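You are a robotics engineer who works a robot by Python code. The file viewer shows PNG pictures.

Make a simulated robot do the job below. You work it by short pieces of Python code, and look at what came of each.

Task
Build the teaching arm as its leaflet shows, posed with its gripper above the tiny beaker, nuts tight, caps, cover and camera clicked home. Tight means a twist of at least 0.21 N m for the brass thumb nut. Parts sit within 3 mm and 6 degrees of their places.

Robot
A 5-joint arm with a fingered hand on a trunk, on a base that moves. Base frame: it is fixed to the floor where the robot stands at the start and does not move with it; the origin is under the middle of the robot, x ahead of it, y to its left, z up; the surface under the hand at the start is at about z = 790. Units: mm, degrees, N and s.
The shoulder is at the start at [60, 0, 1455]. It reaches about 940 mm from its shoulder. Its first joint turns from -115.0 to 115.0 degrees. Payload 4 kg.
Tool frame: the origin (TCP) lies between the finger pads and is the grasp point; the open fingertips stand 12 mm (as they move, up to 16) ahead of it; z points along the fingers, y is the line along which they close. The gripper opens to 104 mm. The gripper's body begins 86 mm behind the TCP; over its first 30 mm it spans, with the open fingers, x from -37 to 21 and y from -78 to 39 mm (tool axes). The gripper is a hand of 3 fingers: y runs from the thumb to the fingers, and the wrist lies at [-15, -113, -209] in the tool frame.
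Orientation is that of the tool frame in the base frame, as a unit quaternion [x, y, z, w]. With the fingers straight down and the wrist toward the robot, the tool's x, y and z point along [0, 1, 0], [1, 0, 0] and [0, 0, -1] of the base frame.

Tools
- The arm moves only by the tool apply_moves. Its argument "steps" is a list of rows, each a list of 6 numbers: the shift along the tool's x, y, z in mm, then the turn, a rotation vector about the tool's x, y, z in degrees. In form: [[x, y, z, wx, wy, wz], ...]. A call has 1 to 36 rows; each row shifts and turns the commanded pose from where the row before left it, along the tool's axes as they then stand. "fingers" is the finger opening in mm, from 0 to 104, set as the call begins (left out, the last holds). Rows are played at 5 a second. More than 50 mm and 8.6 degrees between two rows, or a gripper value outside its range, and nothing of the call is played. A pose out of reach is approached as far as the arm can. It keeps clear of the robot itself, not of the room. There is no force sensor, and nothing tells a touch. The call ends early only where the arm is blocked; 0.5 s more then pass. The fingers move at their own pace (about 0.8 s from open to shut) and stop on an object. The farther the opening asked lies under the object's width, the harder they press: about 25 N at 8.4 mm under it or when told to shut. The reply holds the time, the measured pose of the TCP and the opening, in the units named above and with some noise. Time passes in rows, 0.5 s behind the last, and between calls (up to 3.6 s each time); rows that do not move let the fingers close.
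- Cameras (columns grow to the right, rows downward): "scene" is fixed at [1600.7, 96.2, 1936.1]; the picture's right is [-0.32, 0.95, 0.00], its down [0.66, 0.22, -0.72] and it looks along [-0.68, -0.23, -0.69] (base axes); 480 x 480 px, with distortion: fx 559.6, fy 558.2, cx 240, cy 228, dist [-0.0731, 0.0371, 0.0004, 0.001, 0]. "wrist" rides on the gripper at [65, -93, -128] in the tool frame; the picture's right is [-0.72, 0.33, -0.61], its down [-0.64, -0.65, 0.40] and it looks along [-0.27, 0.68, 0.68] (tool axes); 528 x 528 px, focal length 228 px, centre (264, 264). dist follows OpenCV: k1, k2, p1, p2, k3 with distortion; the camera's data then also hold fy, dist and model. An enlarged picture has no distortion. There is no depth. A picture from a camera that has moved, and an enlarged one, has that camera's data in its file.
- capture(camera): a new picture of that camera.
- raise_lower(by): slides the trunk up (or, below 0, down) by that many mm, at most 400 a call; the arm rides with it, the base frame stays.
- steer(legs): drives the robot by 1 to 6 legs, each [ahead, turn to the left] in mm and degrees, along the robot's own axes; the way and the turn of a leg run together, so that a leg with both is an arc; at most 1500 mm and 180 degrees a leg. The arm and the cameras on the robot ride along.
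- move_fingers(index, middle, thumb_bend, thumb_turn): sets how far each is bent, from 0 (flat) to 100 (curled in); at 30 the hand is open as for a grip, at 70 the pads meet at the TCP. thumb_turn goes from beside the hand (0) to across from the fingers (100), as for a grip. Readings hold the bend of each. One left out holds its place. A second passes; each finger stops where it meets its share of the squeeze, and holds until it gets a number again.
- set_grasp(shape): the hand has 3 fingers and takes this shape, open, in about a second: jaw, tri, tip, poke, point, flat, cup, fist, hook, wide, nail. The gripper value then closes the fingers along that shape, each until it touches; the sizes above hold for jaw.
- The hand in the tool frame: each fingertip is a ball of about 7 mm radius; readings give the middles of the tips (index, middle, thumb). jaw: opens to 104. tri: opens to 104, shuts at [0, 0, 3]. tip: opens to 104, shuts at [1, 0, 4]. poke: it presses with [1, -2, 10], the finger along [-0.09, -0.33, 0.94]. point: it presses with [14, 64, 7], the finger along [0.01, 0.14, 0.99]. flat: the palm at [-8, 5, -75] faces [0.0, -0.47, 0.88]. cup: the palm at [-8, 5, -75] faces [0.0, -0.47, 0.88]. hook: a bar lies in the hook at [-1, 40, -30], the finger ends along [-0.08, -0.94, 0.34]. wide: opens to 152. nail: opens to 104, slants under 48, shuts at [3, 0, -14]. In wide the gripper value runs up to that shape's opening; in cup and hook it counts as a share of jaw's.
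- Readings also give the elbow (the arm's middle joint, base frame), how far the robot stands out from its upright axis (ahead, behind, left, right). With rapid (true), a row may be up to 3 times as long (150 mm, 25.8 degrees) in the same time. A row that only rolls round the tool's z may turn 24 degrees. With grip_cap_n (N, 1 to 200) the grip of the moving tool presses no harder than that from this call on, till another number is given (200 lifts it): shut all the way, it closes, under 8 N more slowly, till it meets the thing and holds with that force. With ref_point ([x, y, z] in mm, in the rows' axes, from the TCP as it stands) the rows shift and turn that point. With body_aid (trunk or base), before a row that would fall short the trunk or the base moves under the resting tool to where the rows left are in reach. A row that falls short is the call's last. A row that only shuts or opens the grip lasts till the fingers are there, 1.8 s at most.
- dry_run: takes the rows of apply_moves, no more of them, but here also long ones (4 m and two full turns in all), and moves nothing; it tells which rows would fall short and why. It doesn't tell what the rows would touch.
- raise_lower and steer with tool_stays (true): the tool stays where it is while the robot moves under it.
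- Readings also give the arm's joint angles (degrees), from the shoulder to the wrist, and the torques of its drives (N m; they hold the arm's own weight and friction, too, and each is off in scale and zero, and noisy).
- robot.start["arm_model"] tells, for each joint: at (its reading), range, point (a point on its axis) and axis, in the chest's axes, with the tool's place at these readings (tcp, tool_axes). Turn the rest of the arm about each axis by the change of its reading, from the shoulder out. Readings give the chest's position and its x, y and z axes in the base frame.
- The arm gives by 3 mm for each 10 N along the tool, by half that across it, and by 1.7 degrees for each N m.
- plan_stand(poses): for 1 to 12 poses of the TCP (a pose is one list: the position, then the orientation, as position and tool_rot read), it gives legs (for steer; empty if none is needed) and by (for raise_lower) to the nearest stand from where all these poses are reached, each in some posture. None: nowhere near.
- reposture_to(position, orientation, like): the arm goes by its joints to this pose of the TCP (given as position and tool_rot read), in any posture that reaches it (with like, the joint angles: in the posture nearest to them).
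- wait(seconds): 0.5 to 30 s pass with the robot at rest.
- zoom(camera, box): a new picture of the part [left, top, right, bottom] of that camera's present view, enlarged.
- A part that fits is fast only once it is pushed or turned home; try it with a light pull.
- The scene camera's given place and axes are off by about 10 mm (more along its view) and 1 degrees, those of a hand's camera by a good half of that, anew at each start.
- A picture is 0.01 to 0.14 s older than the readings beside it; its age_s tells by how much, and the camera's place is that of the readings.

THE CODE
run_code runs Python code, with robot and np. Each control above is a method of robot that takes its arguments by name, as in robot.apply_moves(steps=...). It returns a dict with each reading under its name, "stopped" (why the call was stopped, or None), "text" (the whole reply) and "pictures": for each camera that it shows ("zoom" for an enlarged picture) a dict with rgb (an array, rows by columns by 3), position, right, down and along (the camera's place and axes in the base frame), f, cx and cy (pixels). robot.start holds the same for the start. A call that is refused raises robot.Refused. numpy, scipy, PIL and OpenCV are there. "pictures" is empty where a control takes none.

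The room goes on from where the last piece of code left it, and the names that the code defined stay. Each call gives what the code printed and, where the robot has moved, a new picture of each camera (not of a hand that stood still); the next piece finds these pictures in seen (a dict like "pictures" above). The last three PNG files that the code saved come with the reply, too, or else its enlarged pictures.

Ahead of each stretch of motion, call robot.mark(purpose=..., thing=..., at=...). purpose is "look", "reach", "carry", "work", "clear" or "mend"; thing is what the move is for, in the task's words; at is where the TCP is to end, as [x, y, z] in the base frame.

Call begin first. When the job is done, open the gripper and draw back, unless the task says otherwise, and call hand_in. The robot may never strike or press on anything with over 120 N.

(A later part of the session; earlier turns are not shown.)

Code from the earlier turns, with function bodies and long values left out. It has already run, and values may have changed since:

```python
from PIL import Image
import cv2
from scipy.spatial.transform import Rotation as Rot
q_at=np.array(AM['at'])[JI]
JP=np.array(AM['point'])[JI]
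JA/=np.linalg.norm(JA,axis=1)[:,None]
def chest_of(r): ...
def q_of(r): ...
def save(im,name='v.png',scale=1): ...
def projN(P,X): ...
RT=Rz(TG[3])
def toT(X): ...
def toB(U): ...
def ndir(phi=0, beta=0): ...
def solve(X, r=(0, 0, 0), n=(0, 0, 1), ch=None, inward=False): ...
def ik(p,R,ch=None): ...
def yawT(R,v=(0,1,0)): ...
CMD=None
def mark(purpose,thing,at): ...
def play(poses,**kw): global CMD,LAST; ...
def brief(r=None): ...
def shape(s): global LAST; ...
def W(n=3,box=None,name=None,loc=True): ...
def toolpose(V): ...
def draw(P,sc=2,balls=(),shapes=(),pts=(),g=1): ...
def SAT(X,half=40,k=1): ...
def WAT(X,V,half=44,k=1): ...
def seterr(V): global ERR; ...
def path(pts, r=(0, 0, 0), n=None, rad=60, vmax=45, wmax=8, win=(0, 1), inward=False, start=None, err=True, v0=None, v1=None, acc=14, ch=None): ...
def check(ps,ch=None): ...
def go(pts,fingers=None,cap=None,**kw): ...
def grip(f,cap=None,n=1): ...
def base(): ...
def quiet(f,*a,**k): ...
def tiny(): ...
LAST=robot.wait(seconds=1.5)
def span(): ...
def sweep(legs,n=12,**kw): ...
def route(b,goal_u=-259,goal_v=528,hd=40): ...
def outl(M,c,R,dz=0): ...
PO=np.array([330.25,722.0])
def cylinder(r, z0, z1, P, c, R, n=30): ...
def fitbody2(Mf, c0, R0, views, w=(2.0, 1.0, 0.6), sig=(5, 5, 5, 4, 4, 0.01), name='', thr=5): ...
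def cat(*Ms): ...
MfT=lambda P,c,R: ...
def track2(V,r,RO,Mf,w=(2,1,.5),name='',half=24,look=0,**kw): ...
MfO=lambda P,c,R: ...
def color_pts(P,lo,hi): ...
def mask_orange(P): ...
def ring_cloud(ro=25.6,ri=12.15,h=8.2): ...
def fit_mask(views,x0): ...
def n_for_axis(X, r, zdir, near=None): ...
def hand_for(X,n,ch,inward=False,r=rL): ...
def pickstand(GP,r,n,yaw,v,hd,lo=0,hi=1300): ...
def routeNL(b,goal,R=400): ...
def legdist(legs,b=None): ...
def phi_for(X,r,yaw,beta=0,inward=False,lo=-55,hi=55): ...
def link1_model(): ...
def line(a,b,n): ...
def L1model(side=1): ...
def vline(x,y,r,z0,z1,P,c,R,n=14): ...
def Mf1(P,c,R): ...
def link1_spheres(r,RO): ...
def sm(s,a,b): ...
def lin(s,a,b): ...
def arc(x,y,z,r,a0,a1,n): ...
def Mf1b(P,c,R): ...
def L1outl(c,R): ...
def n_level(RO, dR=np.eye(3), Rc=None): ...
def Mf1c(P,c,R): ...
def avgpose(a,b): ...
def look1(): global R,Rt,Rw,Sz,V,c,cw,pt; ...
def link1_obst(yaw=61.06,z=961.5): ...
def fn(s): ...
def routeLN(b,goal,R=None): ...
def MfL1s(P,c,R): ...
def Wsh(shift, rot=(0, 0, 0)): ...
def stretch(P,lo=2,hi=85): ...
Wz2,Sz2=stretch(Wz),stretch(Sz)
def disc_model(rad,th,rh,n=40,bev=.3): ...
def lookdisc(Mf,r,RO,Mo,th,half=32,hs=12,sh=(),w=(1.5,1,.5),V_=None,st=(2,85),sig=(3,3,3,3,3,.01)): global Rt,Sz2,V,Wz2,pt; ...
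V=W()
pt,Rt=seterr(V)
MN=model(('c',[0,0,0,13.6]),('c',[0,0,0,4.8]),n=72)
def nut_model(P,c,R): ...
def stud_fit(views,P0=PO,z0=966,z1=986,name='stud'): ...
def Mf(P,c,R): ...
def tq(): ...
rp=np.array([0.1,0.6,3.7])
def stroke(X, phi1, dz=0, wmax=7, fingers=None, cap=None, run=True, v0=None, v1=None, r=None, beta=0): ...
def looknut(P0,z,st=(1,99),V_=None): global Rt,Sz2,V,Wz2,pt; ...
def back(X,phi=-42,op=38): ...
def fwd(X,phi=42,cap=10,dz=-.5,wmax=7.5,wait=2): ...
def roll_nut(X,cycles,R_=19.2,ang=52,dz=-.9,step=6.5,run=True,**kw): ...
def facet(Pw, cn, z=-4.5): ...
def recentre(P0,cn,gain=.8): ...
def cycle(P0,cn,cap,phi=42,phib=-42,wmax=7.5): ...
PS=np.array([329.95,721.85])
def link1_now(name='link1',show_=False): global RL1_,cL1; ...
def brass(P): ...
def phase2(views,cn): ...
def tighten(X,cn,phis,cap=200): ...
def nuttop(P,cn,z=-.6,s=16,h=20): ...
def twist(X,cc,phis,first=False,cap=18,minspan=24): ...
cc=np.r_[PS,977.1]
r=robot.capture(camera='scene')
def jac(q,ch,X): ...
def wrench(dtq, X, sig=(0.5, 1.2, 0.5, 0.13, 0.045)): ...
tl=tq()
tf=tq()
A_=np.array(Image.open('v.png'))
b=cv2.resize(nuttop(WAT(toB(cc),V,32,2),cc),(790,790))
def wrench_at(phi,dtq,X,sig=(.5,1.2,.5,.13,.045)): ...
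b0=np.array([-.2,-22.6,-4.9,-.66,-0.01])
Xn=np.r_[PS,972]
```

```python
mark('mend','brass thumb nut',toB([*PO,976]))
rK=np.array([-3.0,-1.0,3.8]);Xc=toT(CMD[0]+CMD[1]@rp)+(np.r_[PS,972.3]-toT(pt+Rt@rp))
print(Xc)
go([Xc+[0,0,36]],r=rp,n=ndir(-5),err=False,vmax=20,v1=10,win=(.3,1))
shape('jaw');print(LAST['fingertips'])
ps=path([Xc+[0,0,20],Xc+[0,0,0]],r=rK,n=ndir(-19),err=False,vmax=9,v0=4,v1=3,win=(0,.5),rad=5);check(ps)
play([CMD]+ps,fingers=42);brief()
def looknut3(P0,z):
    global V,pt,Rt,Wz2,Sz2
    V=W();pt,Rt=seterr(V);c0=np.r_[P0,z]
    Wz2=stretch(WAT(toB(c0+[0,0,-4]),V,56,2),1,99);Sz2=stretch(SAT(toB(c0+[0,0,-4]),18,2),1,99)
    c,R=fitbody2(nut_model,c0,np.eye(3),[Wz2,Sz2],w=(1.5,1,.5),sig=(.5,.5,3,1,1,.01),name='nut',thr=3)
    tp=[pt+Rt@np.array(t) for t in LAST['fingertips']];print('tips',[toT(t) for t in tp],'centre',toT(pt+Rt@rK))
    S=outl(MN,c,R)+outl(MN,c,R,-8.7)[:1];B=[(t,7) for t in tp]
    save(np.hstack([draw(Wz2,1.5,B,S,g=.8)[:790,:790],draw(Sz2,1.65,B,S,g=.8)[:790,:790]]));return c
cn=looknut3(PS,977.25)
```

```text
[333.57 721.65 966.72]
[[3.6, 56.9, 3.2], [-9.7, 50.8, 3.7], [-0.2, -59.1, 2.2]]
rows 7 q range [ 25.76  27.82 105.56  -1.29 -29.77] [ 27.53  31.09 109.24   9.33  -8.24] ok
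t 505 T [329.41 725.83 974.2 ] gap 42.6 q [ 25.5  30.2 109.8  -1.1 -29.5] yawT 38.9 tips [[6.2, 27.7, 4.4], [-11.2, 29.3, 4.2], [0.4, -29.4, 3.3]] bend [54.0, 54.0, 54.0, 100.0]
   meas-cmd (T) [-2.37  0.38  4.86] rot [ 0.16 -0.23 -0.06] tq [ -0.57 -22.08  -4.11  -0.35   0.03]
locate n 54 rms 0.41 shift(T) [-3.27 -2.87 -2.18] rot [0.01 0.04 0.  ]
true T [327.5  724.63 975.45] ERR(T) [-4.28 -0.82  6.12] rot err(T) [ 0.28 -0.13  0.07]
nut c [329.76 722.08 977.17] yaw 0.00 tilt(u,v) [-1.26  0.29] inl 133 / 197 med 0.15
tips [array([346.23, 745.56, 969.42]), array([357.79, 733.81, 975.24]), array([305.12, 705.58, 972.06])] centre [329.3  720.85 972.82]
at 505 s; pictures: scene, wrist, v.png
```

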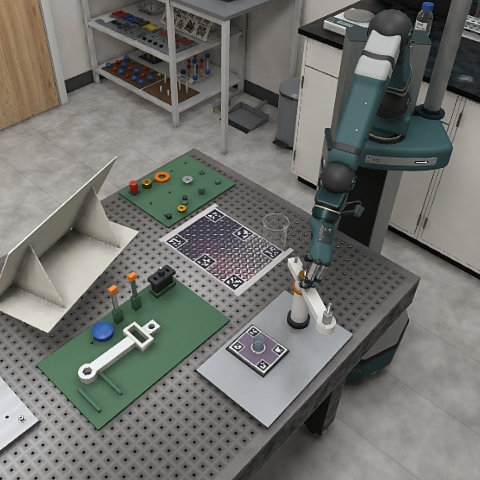

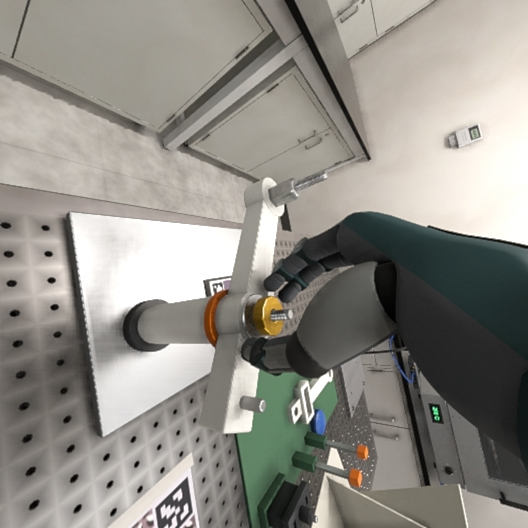

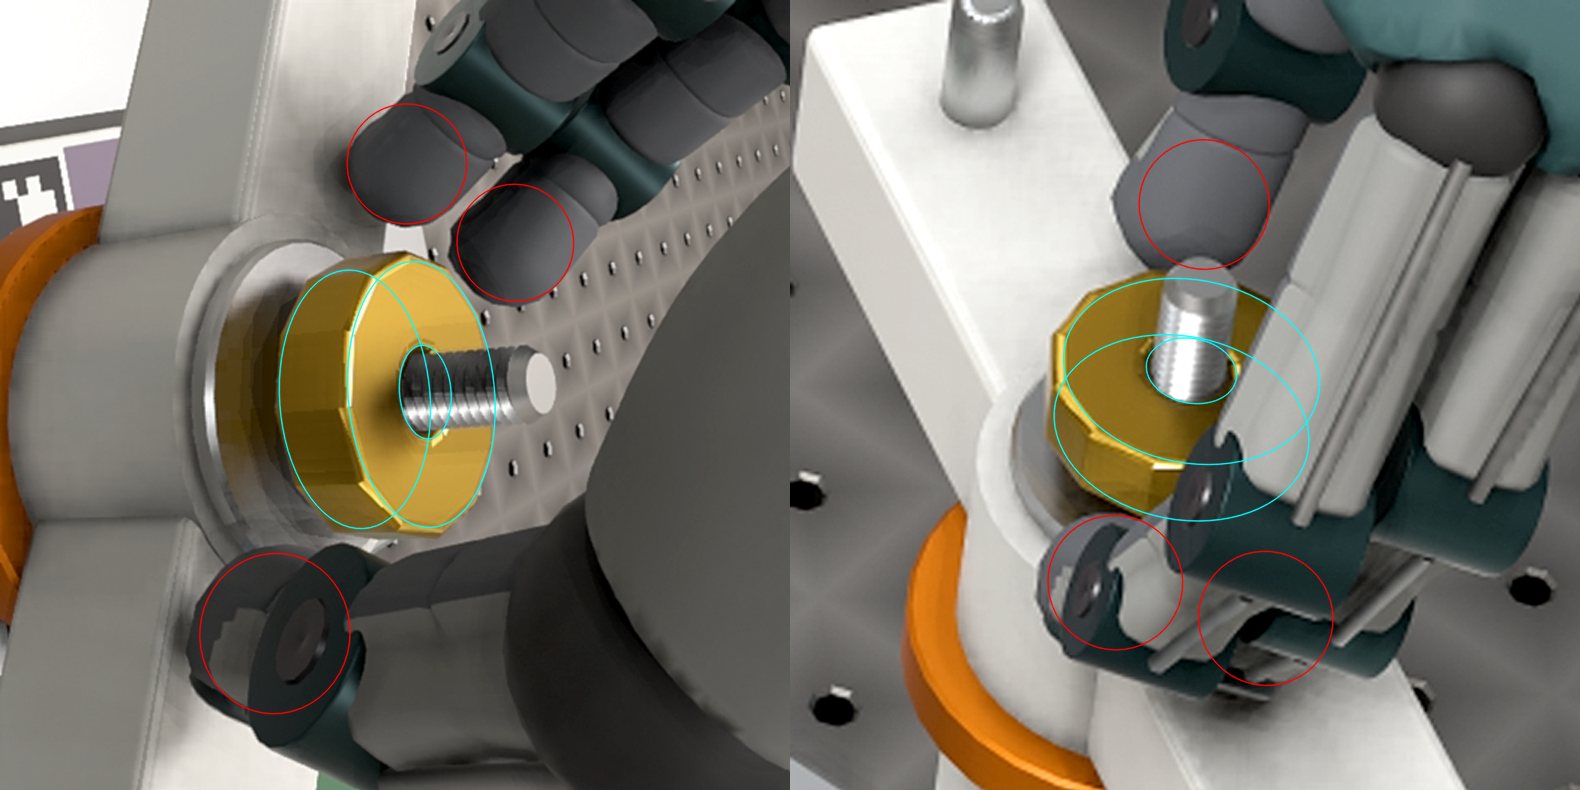

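```python
def corner_phase(P,cc):
    # phase of the 12-gon from the kinks of its top rim, in a rectified top view
    A=np.radians(np.arange(0,360,1.));rr=np.arange(12.6,15.6,.1)
    X=cc+np.stack([np.outer(np.cos(A),rr),np.outer(np.sin(A),rr),np.full((360,len(rr)),-.5)],-1)
    uv=projN(P,toB(X.reshape(-1,3))).reshape(360,len(rr),2).astype(np.float32)-.5
    g=cv2.GaussianBlur(P['rgb'].astype(np.float32).sum(2),(0,0),.8);I=cv2.remap(g,uv[...,0],uv[...,1],cv2.INTER_LINEAR);B=cv2.remap(brass(P),uv[...,0],uv[...,1],cv2.INTER_LINEAR)
    ok=cv2.erode((B[:,2]>.4).astype(np.uint8)[:,None],np.ones((9,1),np.uint8))[:,0]>0
    G=np.abs(np.gradient(I,axis=1));best=[]
    for p in np.arange(0,30,.5):
        d=np.radians((np.degrees(A)-p)%30-15);s=0
        for r0 in np.arange(13.0,14.5,.1):
            k=(r0/np.cos(d)-rr[0])/.1;k0=np.floor(k).astype(int);v=G[np.arange(360),k0]*(1-k+k0)+G[np.arange(360),k0+1]*(k-k0)
            s+=(cv2.blur((np.sqrt(v)*ok)[:,None],(1,45))**6).sum()
        best.append(s)
    return np.argmax(best)*.5
def twist3(X,cc,phis,first=False,cap=20,r=None,minspan=26,base_=None):
    log=[];r=rK if r is None else r
    for ph_ in phis:
        ps=stroke(X,ph_,wmax=5,run=False,v0=30,v1=25,r=r);play(([CMD]*2 if first else [])+ps,**(dict(fingers=0,grip_cap_n=cap) if first else {}));first=False
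        Vv=quiet(W);Pz=WAT(toB(cc),Vv,32,2);log.append(cv2.resize(nuttop(Pz,cc),(400,400)))
        w,s=wrench(tq()-b0,cc+[0,0,-5]);Ft=CMD[1].T@RT@w[:3]
        print(ph_,'yaw %.1f phase %.1f span %.1f'%(yawT(CMD[1]),corner_phase(Pz,cc),span()),'tq',tq(),'F',Ft.round(1),'Mz %.2f'%w[5],LAST['fingertips'])
        if span()<minspan or w[5]<-.45: break
    while len(log)%4: log.append(0*log[0])
    save(np.vstack([np.hstack(log[i:i+4]) for i in range(0,len(log),4)]))
cc=np.r_[PS,977.2];print('phase',corner_phase(WAT(toB(cc),V,32,2),cc),'yaw',yawT(CMD[1]))
mark('work','brass thumb nut',toB([*PO,976]))
X=toT(CMD[0]+CMD[1]@rK)+[.6,.9,.3]
play([CMD,solve(toB(X),rK,CMD[1].T@[0,0,-1.])])
twist3(X,cc,[-10,-1,8,17],first=True)
```

```text
phase 23.5 yaw 38.99574510453098
-10 yaw 27.8 phase 9.5 span 26.8 tq [  2.33 -21.81  -4.9   -0.7   -0.18] F [-4.1  0.   2.1] Mz -0.01 [[6.2, 9.6, 4.2], [-11.9, 13.7, 3.3], [0.1, -17.2, 3.3]]
-1 yaw 15.0 phase 7.0 span 20.5 tq [  4.42 -23.61  -5.43  -0.82  -0.17] F [-7.6 -0.2 -1.5] Mz -0.16 [[7.8, 5.2, 3.6], [-11.0, 14.5, 3.5], [-1.4, -15.3, 3.5]]
at 509 s; pictures: scene, wrist, v.png
```

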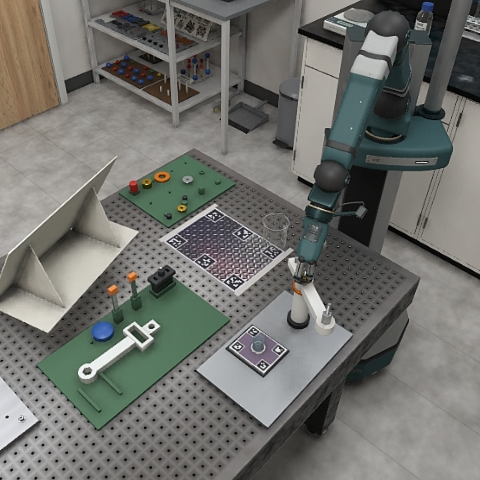

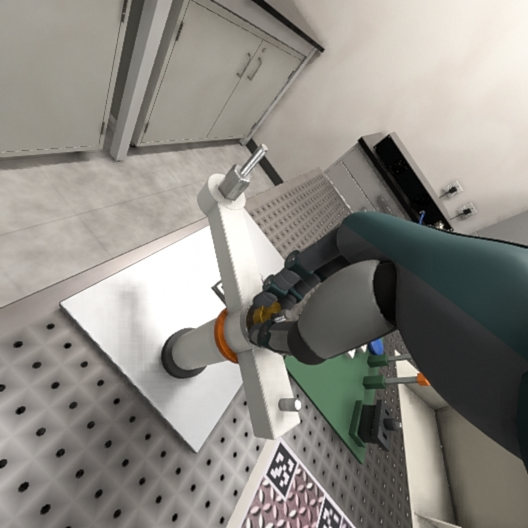

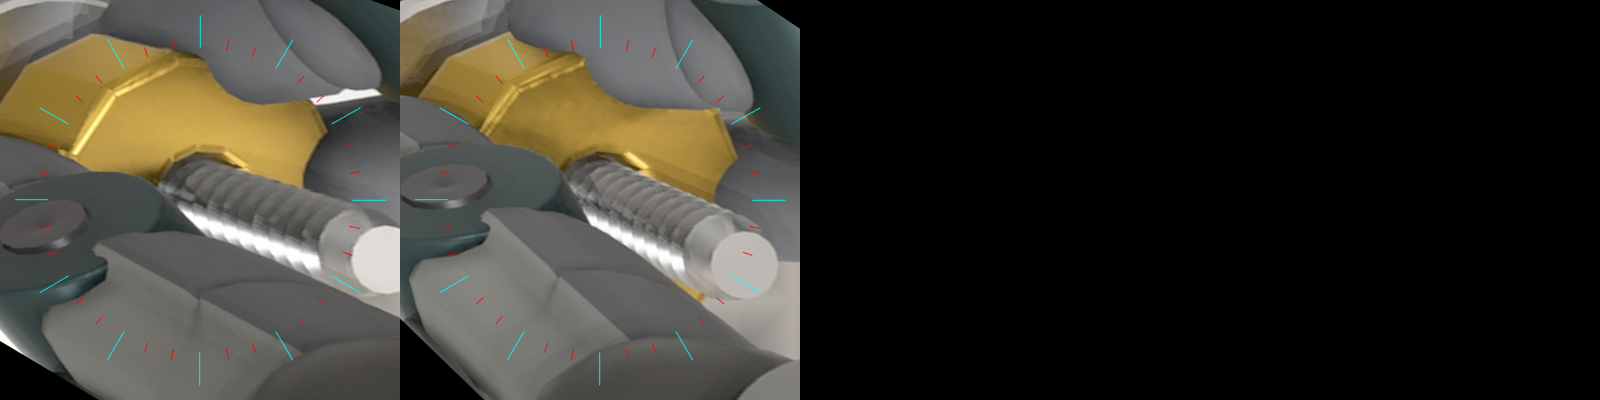

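```python
brief();cn2=looknut3(PS,977.15);link1_now()
```

```text
t 509 T [329.33 730.81 976.8 ] gap 8.1 q [ 27.1  31.  106.6   5.2  -1.3] yawT 15.3 tips [[7.8, 5.2, 3.6], [-11.0, 14.5, 3.5], [-1.4, -15.3, 3.5]] bend [70.0, 65.0, 64.0, 100.0]
   meas-cmd (T) [-5.    5.03  6.03] rot [ 0.31 -0.31  0.23] tq [  4.42 -23.61  -5.43  -0.82  -0.17]
locate n 85 rms 0.23 shift(T) [-1.94 -2.59 -0.31] rot [ 0.04  0.08 -0.15]
true T [328.99 728.47 977.36] ERR(T) [-5.35  2.7   6.59] rot err(T) [ 0.28 -0.31  0.37]
nut c [329.72 722.34 977.59] yaw 0.01 tilt(u,v) [-0.28  2.81] inl 91 / 123 med 0.15
tips [array([331.96, 737.33, 973.68]), array([345.92, 721.68, 974.11]), array([314.64, 723.02, 973.78])] centre [328.86 725.27 973.59]
link1 c [329.99 721.5  960.22] yaw 58.83 tilt(u,v) [0.09 0.18] inl 97 / 148 med 0.13
at 509 s; pictures: v.png
```

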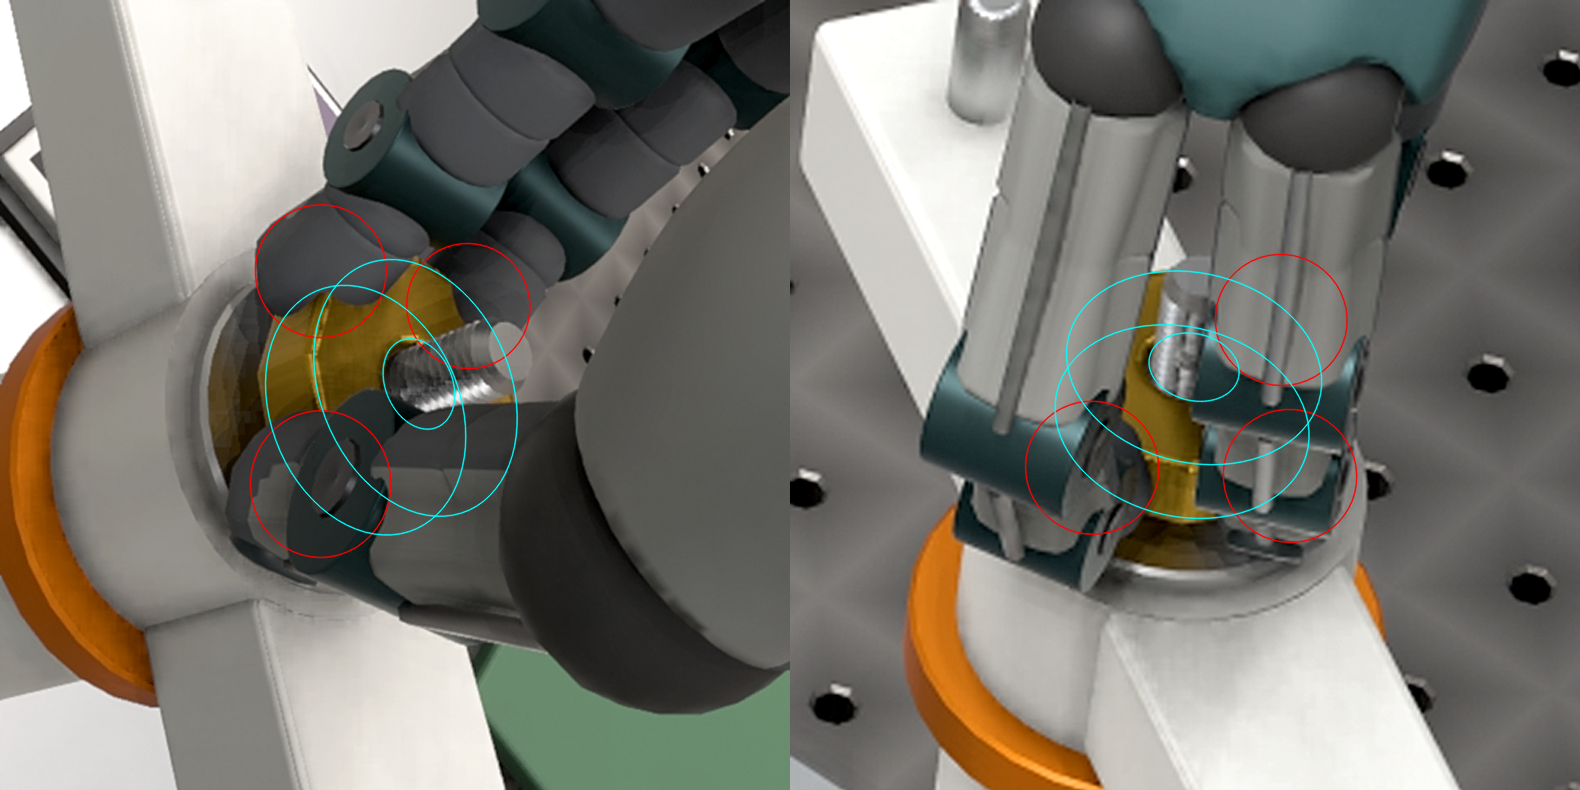

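```python
def report(cc,tag=''):
    global V
    V=quiet(W);Pz=WAT(toB(cc),V,32,2);w,s=wrench(tq()-b0,cc+[0,0,-5]);Ft=CMD[1].T@RT@w[:3];pt,Rt=toolpose(V)
    tp=[toT(pt+Rt@np.array(t))-cc for t in LAST['fingertips']]
    print(tag,'yaw %.1f phase %.1f'%(yawT(CMD[1]),corner_phase(Pz,cc)),'tq',tq(),'F',Ft.round(1),'Mz %.2f'%w[5],'bend',LAST['bend'],LAST['fingertips'])
    print('     tips r,bearing,z',[(round(np.hypot(*t[:2]),1),round(np.degrees(np.arctan2(t[1],t[0]))),round(t[2],1)) for t in tp])
    return cv2.resize(nuttop(Pz,cc),(520,520))
LAST=robot.move_fingers(index=48,middle=78,thumb_bend=76,thumb_turn=88)
a=report(cc);b=draw(WAT(toB(cc),V,60,2),1,g=.7)[:520,:520];save(np.hstack([a,b]))
```

```text
yaw 15.0 phase 10.5 tq [ -2.61 -23.51  -3.47   0.34   0.13] F [ 4.1 -6.4 -3.8] Mz -0.00 bend [51.0, 71.0, 65.0, 92.0] [[9.8, 32.1, 3.9], [-11.5, 7.2, 0.9], [17.0, -17.5, 3.3]]
     tips r,bearing,z [(np.float64(37.8), 33, np.float64(-4.8)), (np.float64(14.7), -26, np.float64(-1.7)), (np.float64(23.2), 141, np.float64(-4.6))]
at 511 s; pictures: scene, wrist, v.png
```

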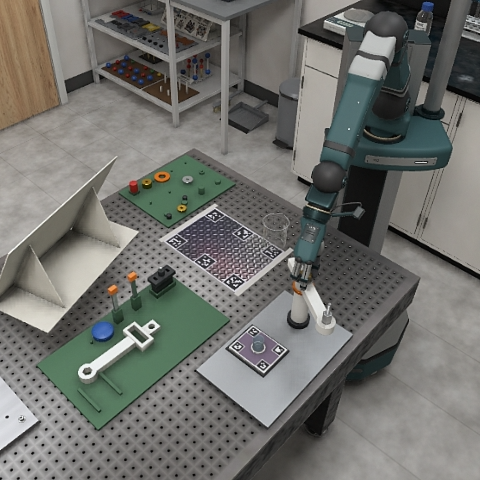

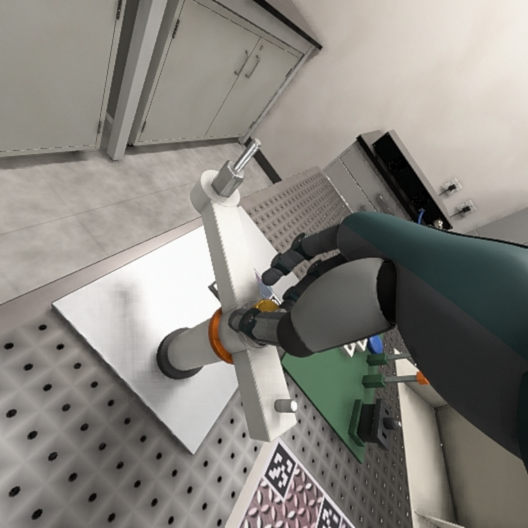

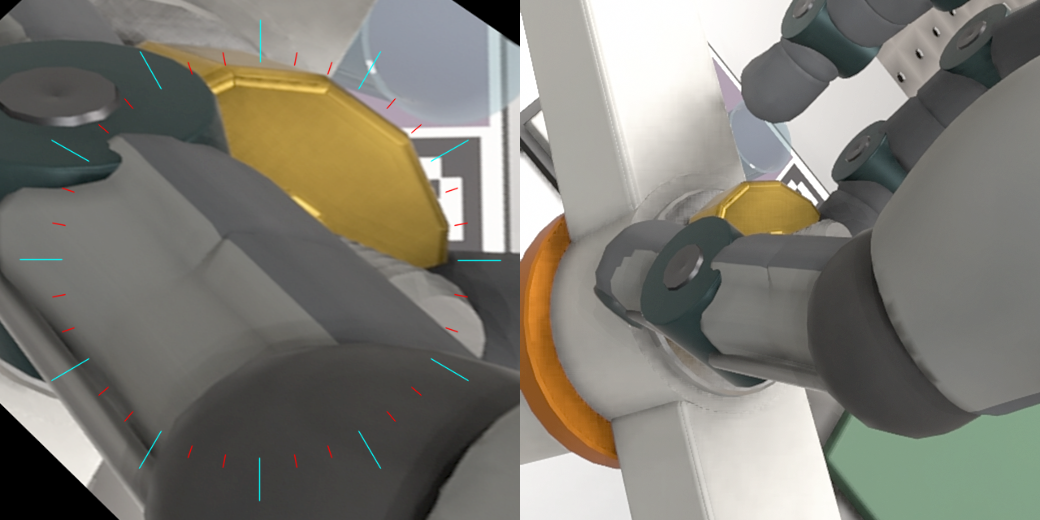

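```python
LAST=robot.move_fingers(index=45,middle=53,thumb_bend=53,thumb_turn=97);print(LAST['bend'],LAST['fingertips'])
V=quiet(W);pt,Rt=seterr(V)
t=np.array(LAST['fingertips']);rM=np.array([(t[1,0]+t[2,0])/2,-1.0,3.7]);print(rM,toT(pt+Rt@rM))
X=toT(CMD[0]+CMD[1]@rM)+(np.r_[PS,972.6]-toT(pt+Rt@rM))
ps=stroke(X,-9,r=rM,run=False,wmax=5);play(ps)
a=report(cc,'open');b=draw(WAT(toB(cc),V,60,2),1,g=.7)[:520,:520];save(np.hstack([a,b]));print(toT(toolpose(V)[0]+toolpose(V)[1]@rM))
```

```text
[45.0, 53.0, 52.0, 100.0] [[5.4, 39.0, 3.6], [-10.1, 29.3, 2.8], [-0.2, -30.0, 3.8]]
true T [330.38 725.34 976.89] ERR(T) [-3.95 -0.43  6.12] rot err(T) [ 0.33 -0.3   0.07]
[-5.15 -1.    3.7 ] [330.8  720.07 973.26]
open yaw 26.7 phase 11.5 tq [ -0.66 -23.4   -4.91  -0.59   0.09] F [ 0.9 -1.  -1.7] Mz -0.08 bend [45.0, 53.0, 52.0, 100.0] [[5.4, 39.0, 3.6], [-11.2, 28.5, 3.8], [1.0, -30.2, 3.5]]
     tips r,bearing,z [(np.float64(41.3), 41, np.float64(-6.3)), (np.float64(30.2), 14, np.float64(-4.0)), (np.float64(29.7), -165, np.float64(-5.8))]
[330.18 721.51 972.29]
at 513 s; pictures: scene, wrist, v.png
```

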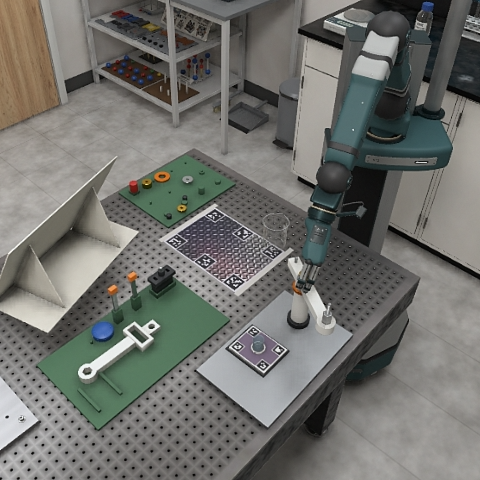

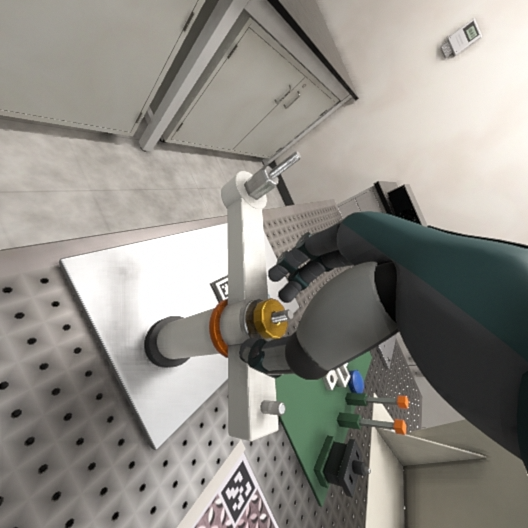

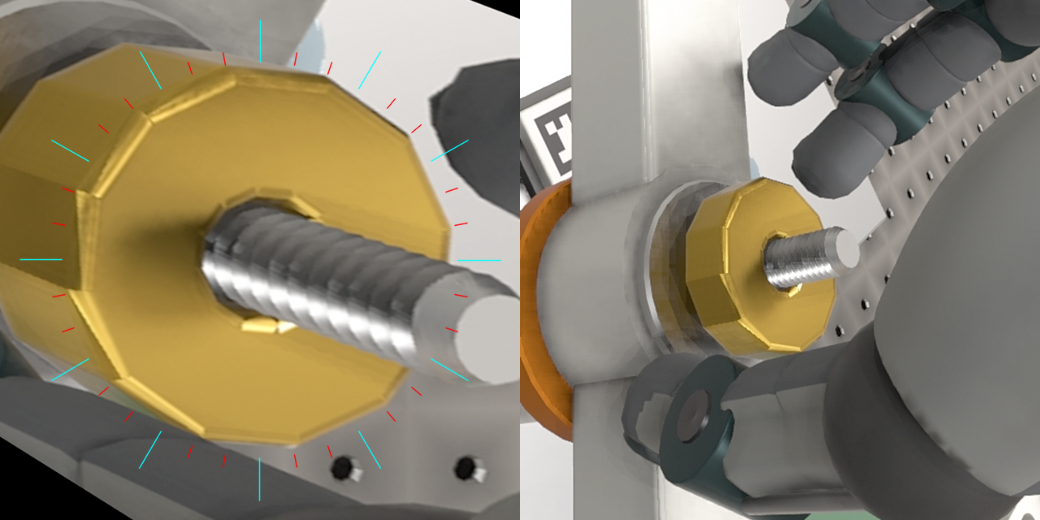

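```python
mark('work','brass thumb nut',toB([*PO,976]))
LAST=robot.move_fingers(middle=64,thumb_bend=64,thumb_turn=94)
a=report(cc,'closed');b=draw(WAT(toB(cc),V,60,2),1,g=.7)[:520,:520];save(np.hstack([a,b]))
```

```text
closed yaw 26.7 phase 11.0 tq [  0.67 -20.28  -3.86  -0.25  -0.06] F [-0.9 -0.3  3.4] Mz -0.01 bend [45.0, 63.0, 64.0, 97.0] [[6.2, 39.9, 3.5], [-11.2, 16.3, 3.8], [8.5, -17.3, 4.6]]
     tips r,bearing,z [(np.float64(42.6), 42, np.float64(-4.5)), (np.float64(18.3), 8, np.float64(-2.3)), (np.float64(21.1), 166, np.float64(-6.2))]
at 514 s; pictures: scene, wrist, v.png
```

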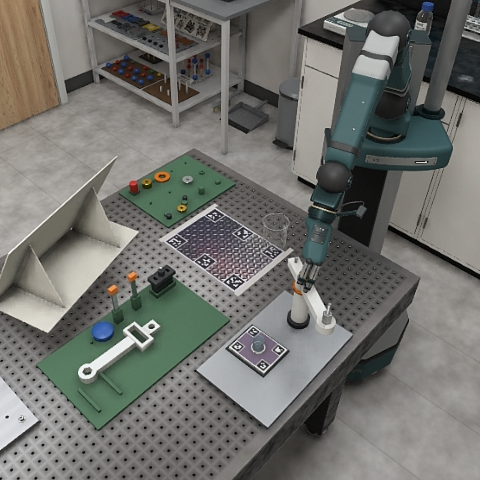

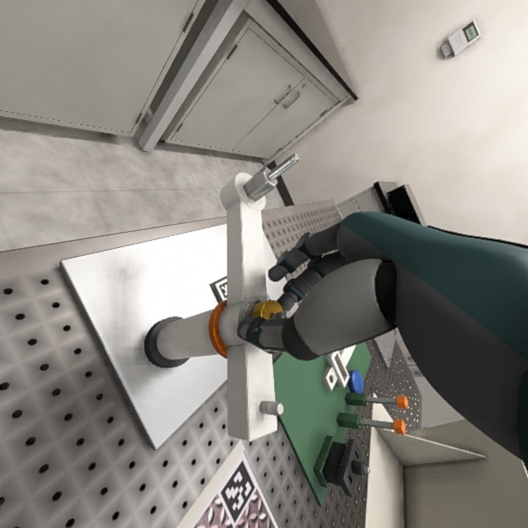

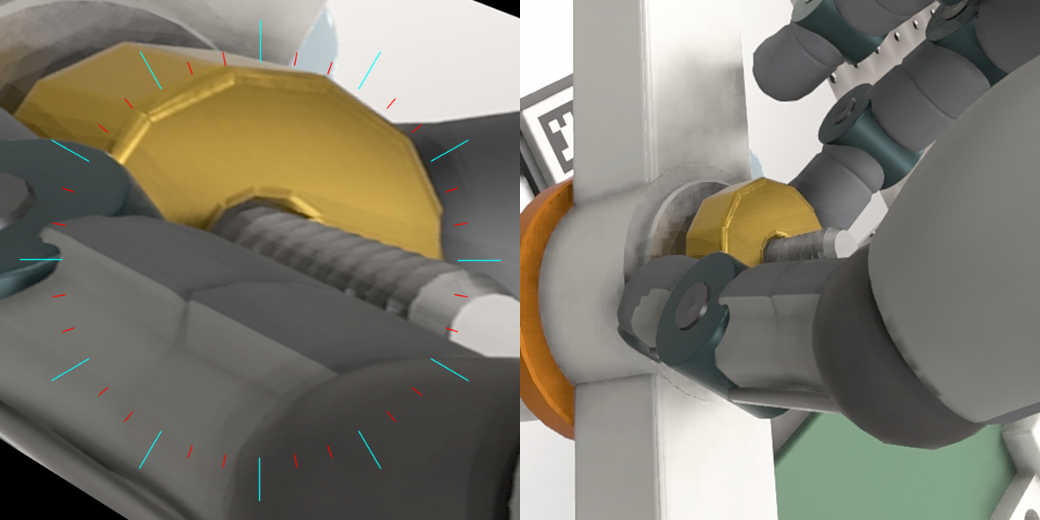

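```python
LAST=robot.move_fingers(middle=68,thumb_bend=69,thumb_turn=96)
L=[report(cc,'closed')]
rM=np.array([-4.0,-0.5,3.7]);X=toT(CMD[0]+CMD[1]@rM)+[0,0,-.3]
for ph_ in (-3,3):
    play(stroke(X,ph_,r=rM,run=False,wmax=4));L.append(report(cc,'phi %d'%ph_))
save(np.hstack(L))
```

```text
closed yaw 26.7 phase 10.5 tq [  3.19 -20.63  -3.37  -0.05  -0.29] F [-5.  -2.6  3.4] Mz 0.05 bend [45.0, 65.0, 67.0, 99.0] [[6.2, 39.9, 3.5], [-11.3, 12.4, 5.3], [6.8, -11.0, 3.2]]
     tips r,bearing,z [(np.float64(44.2), 45, np.float64(-4.1)), (np.float64(15.0), 12, np.float64(-3.3)), (np.float64(17.0), 148, np.float64(-4.0))]
phi -3 yaw 18.1 phase 5.5 tq [  1.35 -19.37  -3.28   0.08  -0.07] F [-2.2 -1.3  4.1] Mz -0.08 bend [45.0, 64.0, 66.0, 100.0] [[6.2, 39.9, 3.5], [-11.8, 12.7, 6.3], [-2.0, -17.7, 5.6]]
     tips r,bearing,z [(np.float64(43.6), 35, np.float64(-2.7)), (np.float64(15.8), -3, np.float64(-4.9)), (np.float64(16.3), -176, np.float64(-5.1))]
phi 3 yaw 9.6 phase 15.5 tq [  2.1  -20.54  -2.39   0.36  -0.36] F [-4.6 -3.2  2.2] Mz 0.16 bend [45.0, 67.0, 66.0, 97.0] [[6.2, 39.9, 3.5], [-11.0, 10.3, 4.4], [11.1, -7.4, 1.7]]
     tips r,bearing,z [(np.float64(44.0), 24, np.float64(-2.3)), (np.float64(14.2), -15, np.float64(-4.4)), (np.float64(16.7), 116, np.float64(-0.7))]
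at 518 s; pictures: scene, wrist, v.png
```

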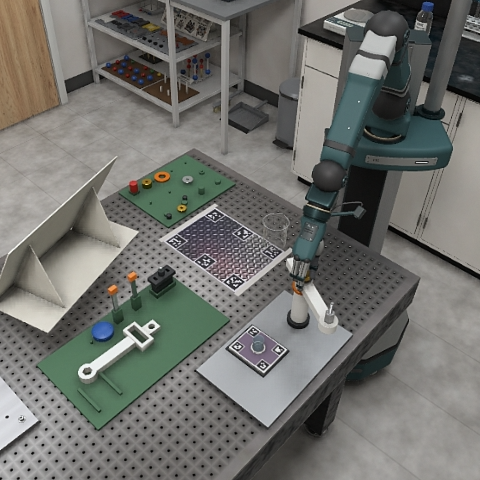

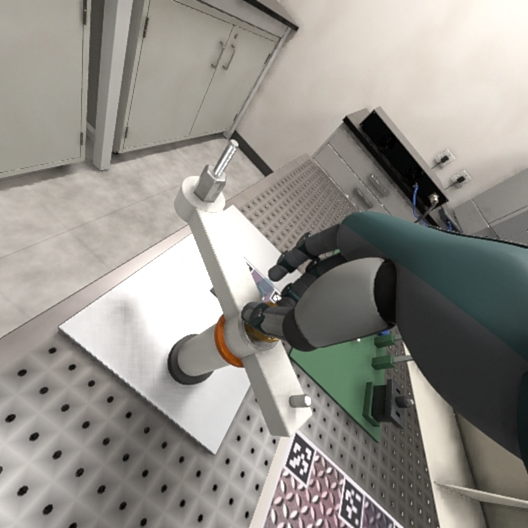

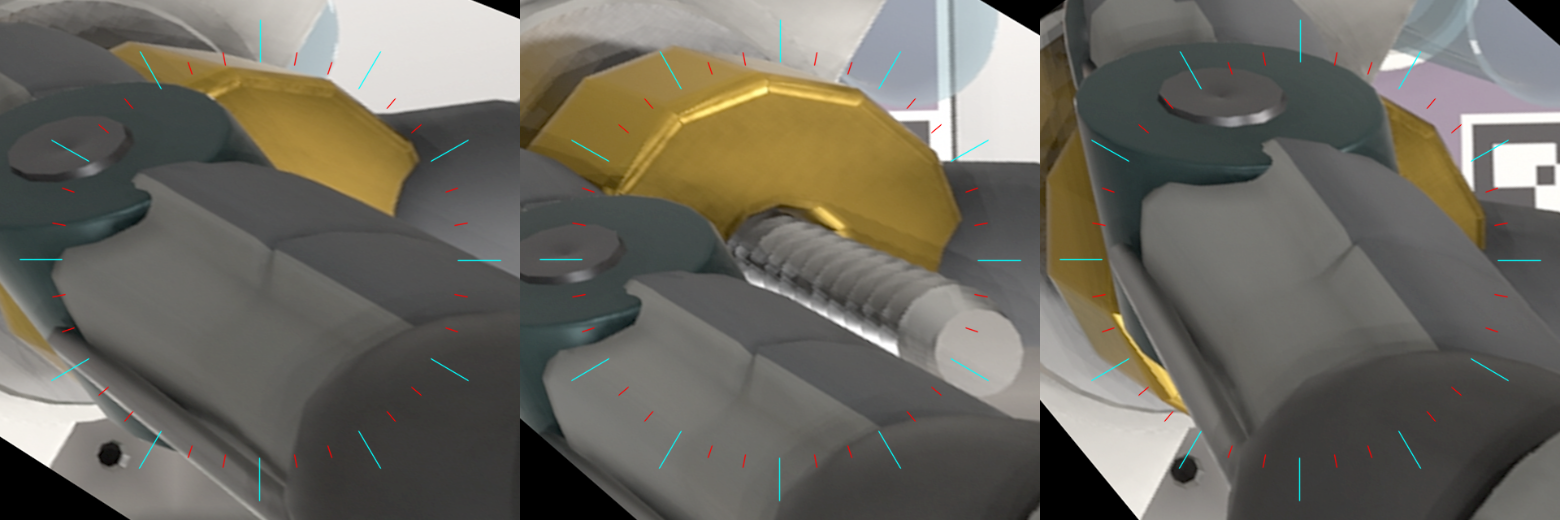

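```python
LAST=robot.move_fingers(index=52,middle=52,thumb_bend=52,thumb_turn=100)
V=quiet(W);pt,Rt=seterr(V)
X=toT(CMD[0]+CMD[1]@rK)+(np.r_[PS,973.0]-toT(pt+Rt@rK))
play(stroke(X,-14,r=rK,run=False,wmax=6),fingers=40)
cn=looknut3(PS,977.1);link1_now()
L=[report(cc,'open')]
grip(0,6,n=4);L.append(report(cc,'6 N'))
save(np.hstack(L),'w.png')
```

```text
true T [329.67 726.24 975.65] ERR(T) [-4.   -1.09  5.72] rot err(T) [ 0.32 -0.27 -0.03]
locate n 68 rms 0.41 shift(T) [-2.36 -2.98 -1.79] rot [-0.07  0.04 -0.06]
true T [329.27 725.99 976.  ] ERR(T) [-3.4  -0.68  5.74] rot err(T) [ 0.24 -0.08  0.01]
nut c [329.92 721.48 977.21] yaw -0.00 tilt(u,v) [-1.46 -0.12] inl 125 / 171 med 0.14
tips [array([349.96, 745.02, 970.21]), array([358.12, 731.21, 974.57]), array([305.39, 710.27, 973.35])] centre [330.53 722.25 973.02]
link1 c [330.07 721.85 960.94] yaw 59.55 tilt(u,v) [-0.37  0.23] inl 29 / 52 med 0.20
open yaw 33.1 phase 7.5 tq [ -0.62 -23.02  -4.92  -0.58   0.  ] F [ 0.6 -0.7 -1.3] Mz 0.03 bend [55.0, 55.0, 53.0, 100.0] [[5.9, 27.7, 4.6], [-10.7, 27.0, 4.2], [0.5, -28.6, 2.5]]
     tips r,bearing,z [(np.float64(30.6), 49, np.float64(-7.0)), (np.float64(29.7), 18, np.float64(-2.6)), (np.float64(27.2), -155, np.float64(-3.9))]
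6 N yaw 33.1 phase 3.5 tq [  0.1  -22.12  -4.52  -0.08   0.04] F [ 0.3 -3.1 -1.6] Mz -0.07 bend [64.0, 64.0, 58.0, 100.0] [[6.0, 14.5, 3.1], [-11.0, 13.9, 4.5], [-0.2, -22.6, 3.4]]
     tips r,bearing,z [(np.float64(18.8), 60, np.float64(-5.5)), (np.float64(18.2), 6, np.float64(-2.8)), (np.float64(20.4), -154, np.float64(-4.5))]
at 523 s; pictures: scene, wrist, v.png, w.png
```

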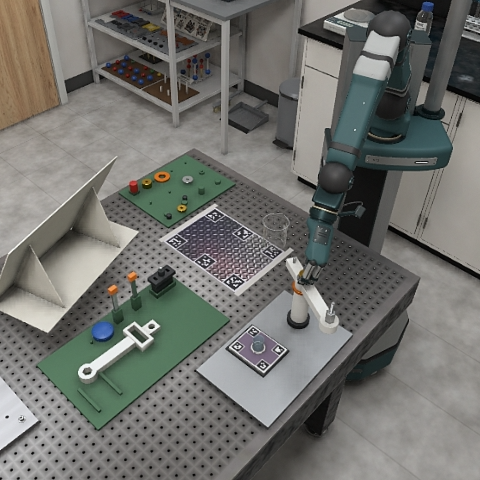

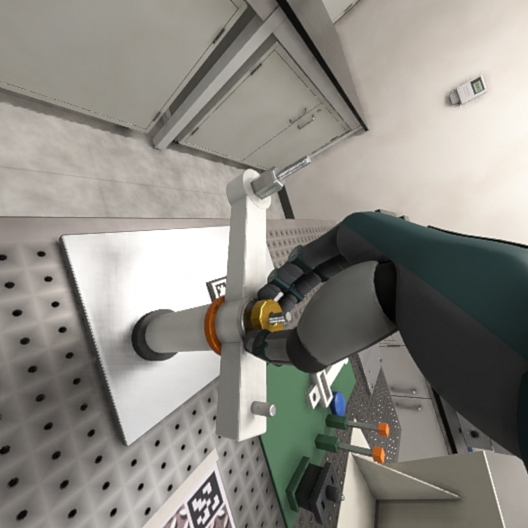

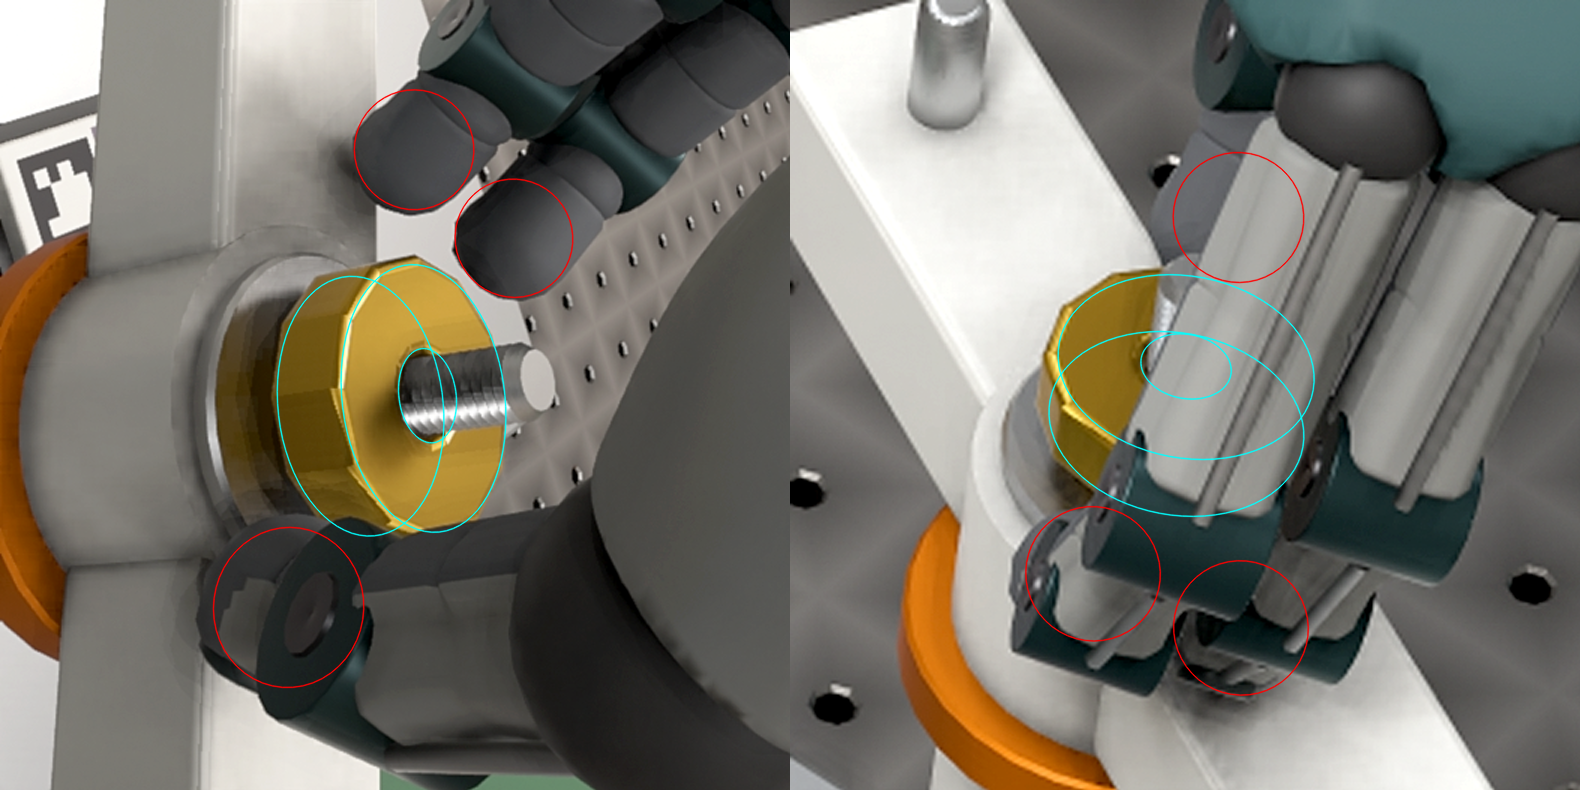

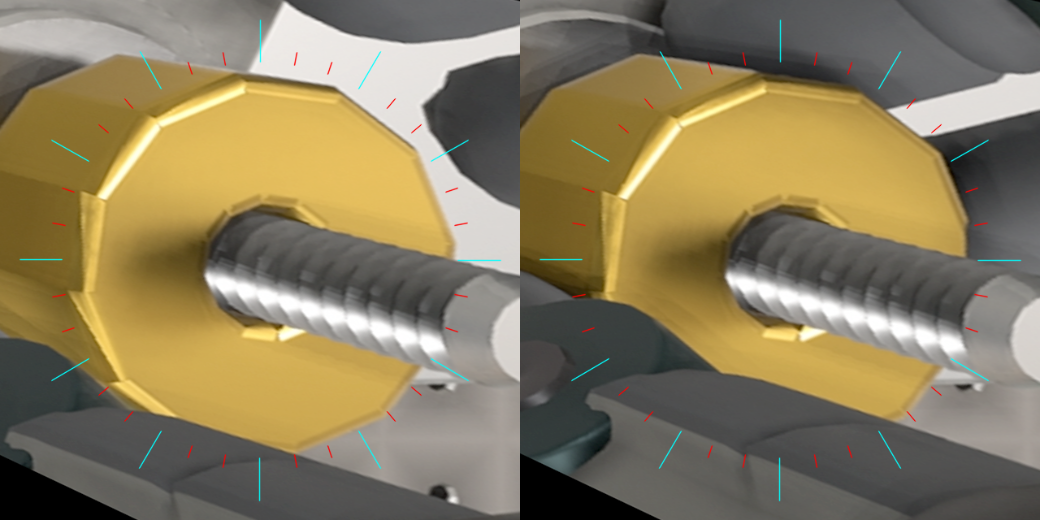

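```python
grip(0,14,n=2);L=[report(cc,'14 N')]
X=toT(CMD[0]+CMD[1]@rK)
for ph_ in (-7,0):
    play(stroke(X,ph_,r=rK,run=False,wmax=4));L.append(report(cc,'phi %d'%ph_))
save(np.hstack(L))
```

```text
14 N yaw 33.1 phase 4.5 tq [ -0.68 -22.87  -4.16  -0.37   0.07] F [ 1.2 -1.4 -0.9] Mz -0.04 bend [64.0, 65.0, 58.0, 100.0] [[5.6, 14.7, 4.1], [-11.0, 13.9, 4.5], [0.4, -22.0, 2.8]]
     tips r,bearing,z [(np.float64(18.5), 59, np.float64(-6.8)), (np.float64(17.9), 6, np.float64(-3.2)), (np.float64(20.2), -156, np.float64(-4.4))]
phi -7 yaw 23.7 phase 6.5 tq [  0.8  -23.46  -4.24  -0.36   0.01] F [-1.3 -2.5 -1.4] Mz -0.11 bend [66.0, 65.0, 58.0, 100.0] [[6.1, 12.8, 4.7], [-11.0, 13.9, 4.5], [1.8, -21.9, 3.3]]
     tips r,bearing,z [(np.float64(18.2), 57, np.float64(-6.4)), (np.float64(17.8), 0, np.float64(-4.2)), (np.float64(20.3), -173, np.float64(-4.7))]
phi 0 yaw 13.8 phase 6.5 tq [  1.81 -24.26  -3.89  -0.11  -0.06] F [-3.3 -4.4 -3.3] Mz -0.12 bend [67.0, 64.0, 59.0, 100.0] [[6.4, 12.3, 3.2], [-11.0, 13.9, 4.5], [-0.4, -21.1, 3.1]]
     tips r,bearing,z [(np.float64(18.9), 52, np.float64(-3.8)), (np.float64(17.5), -5, np.float64(-5.1)), (np.float64(19.1), 180, np.float64(-3.8))]
at 526 s; pictures: scene, wrist, v.png
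```

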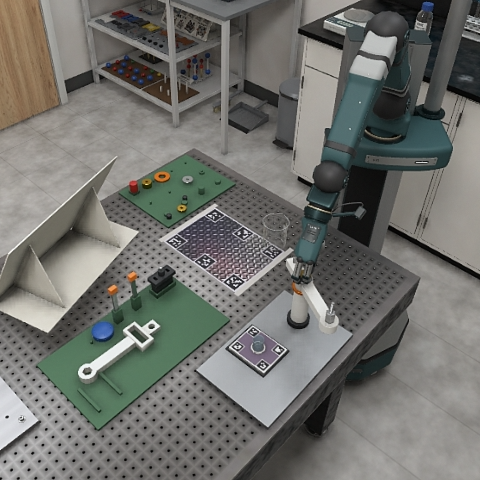

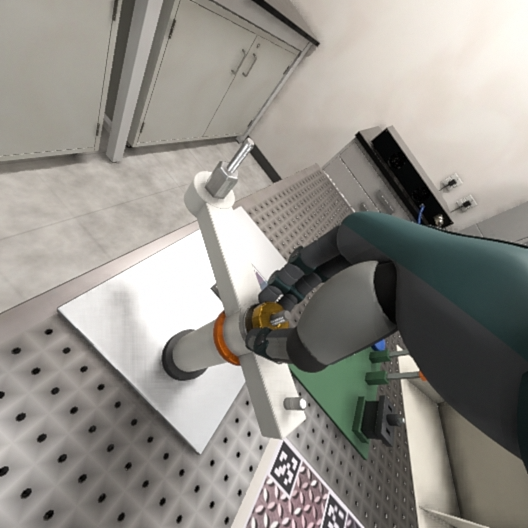

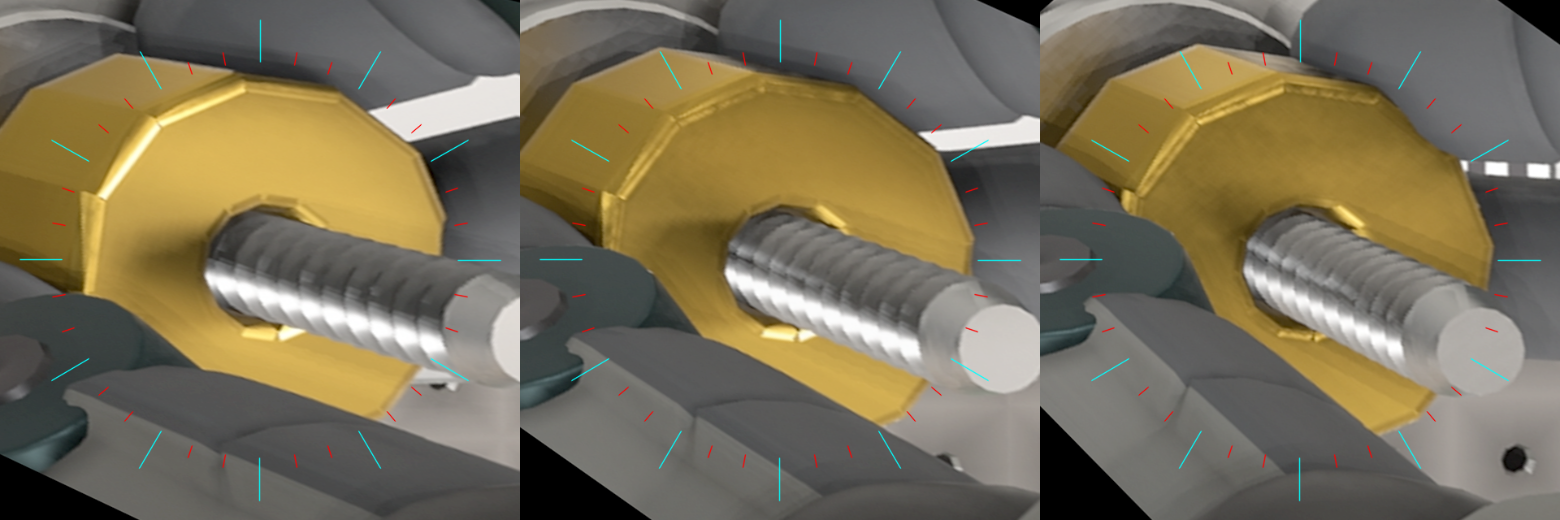

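```python
print(LAST['finger_gap']);grip(0,25,n=4);print(LAST['finger_gap']);L=[report(cc,'25 N')]
for ph_ in (6,12):
    play(stroke(X,ph_,r=rK,run=False,wmax=4));L.append(report(cc,'phi %d'%ph_));print(LAST['finger_gap'])
save(np.hstack(L))
```

```text
19.6
13.7
25 N yaw 13.8 phase 7.5 tq [  1.36 -23.25  -4.18  -0.28  -0.11] F [-2.7 -2.6 -1.5] Mz -0.03 bend [69.0, 66.0, 60.0, 100.0] [[8.0, 9.8, 3.3], [-10.8, 12.8, 4.3], [0.7, -19.3, 3.1]]
     tips r,bearing,z [(np.float64(17.8), 60, np.float64(-3.5)), (np.float64(16.4), -7, np.float64(-4.5)), (np.float64(17.7), 175, np.float64(-3.4))]
phi 6 yaw 5.2 phase 5.0 tq [  5.58 -16.55  -1.46   0.94  -0.4 ] F [-10.8  -1.7   6.1] Mz -0.10 bend [72.0, 66.0, 66.0, 100.0] [[4.1, -0.1, 1.2], [-14.1, 10.7, 4.7], [4.1, -4.9, -1.2]]
     tips r,bearing,z [(np.float64(14.4), 85, np.float64(2.4)), (np.float64(14.0), -9, np.float64(-2.9)), (np.float64(14.0), 104, np.float64(4.8))]
5.2
phi 12 yaw -3.1 phase 20.0 tq [  3.04 -14.98   2.4    2.51  -0.56] F [-10.1  -7.9   6.7] Mz 0.08 bend [69.0, 69.0, 72.0, 100.0] [[5.0, 6.1, 5.0], [-8.0, 5.7, 6.0], [2.7, 3.2, -3.6]]
     tips r,bearing,z [(np.float64(18.9), 46, np.float64(0.7)), (np.float64(12.2), 5, np.float64(-3.1)), (np.float64(13.8), 44, np.float64(8.5))]
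0.0
at 530 s; pictures: scene, wrist, v.png
```

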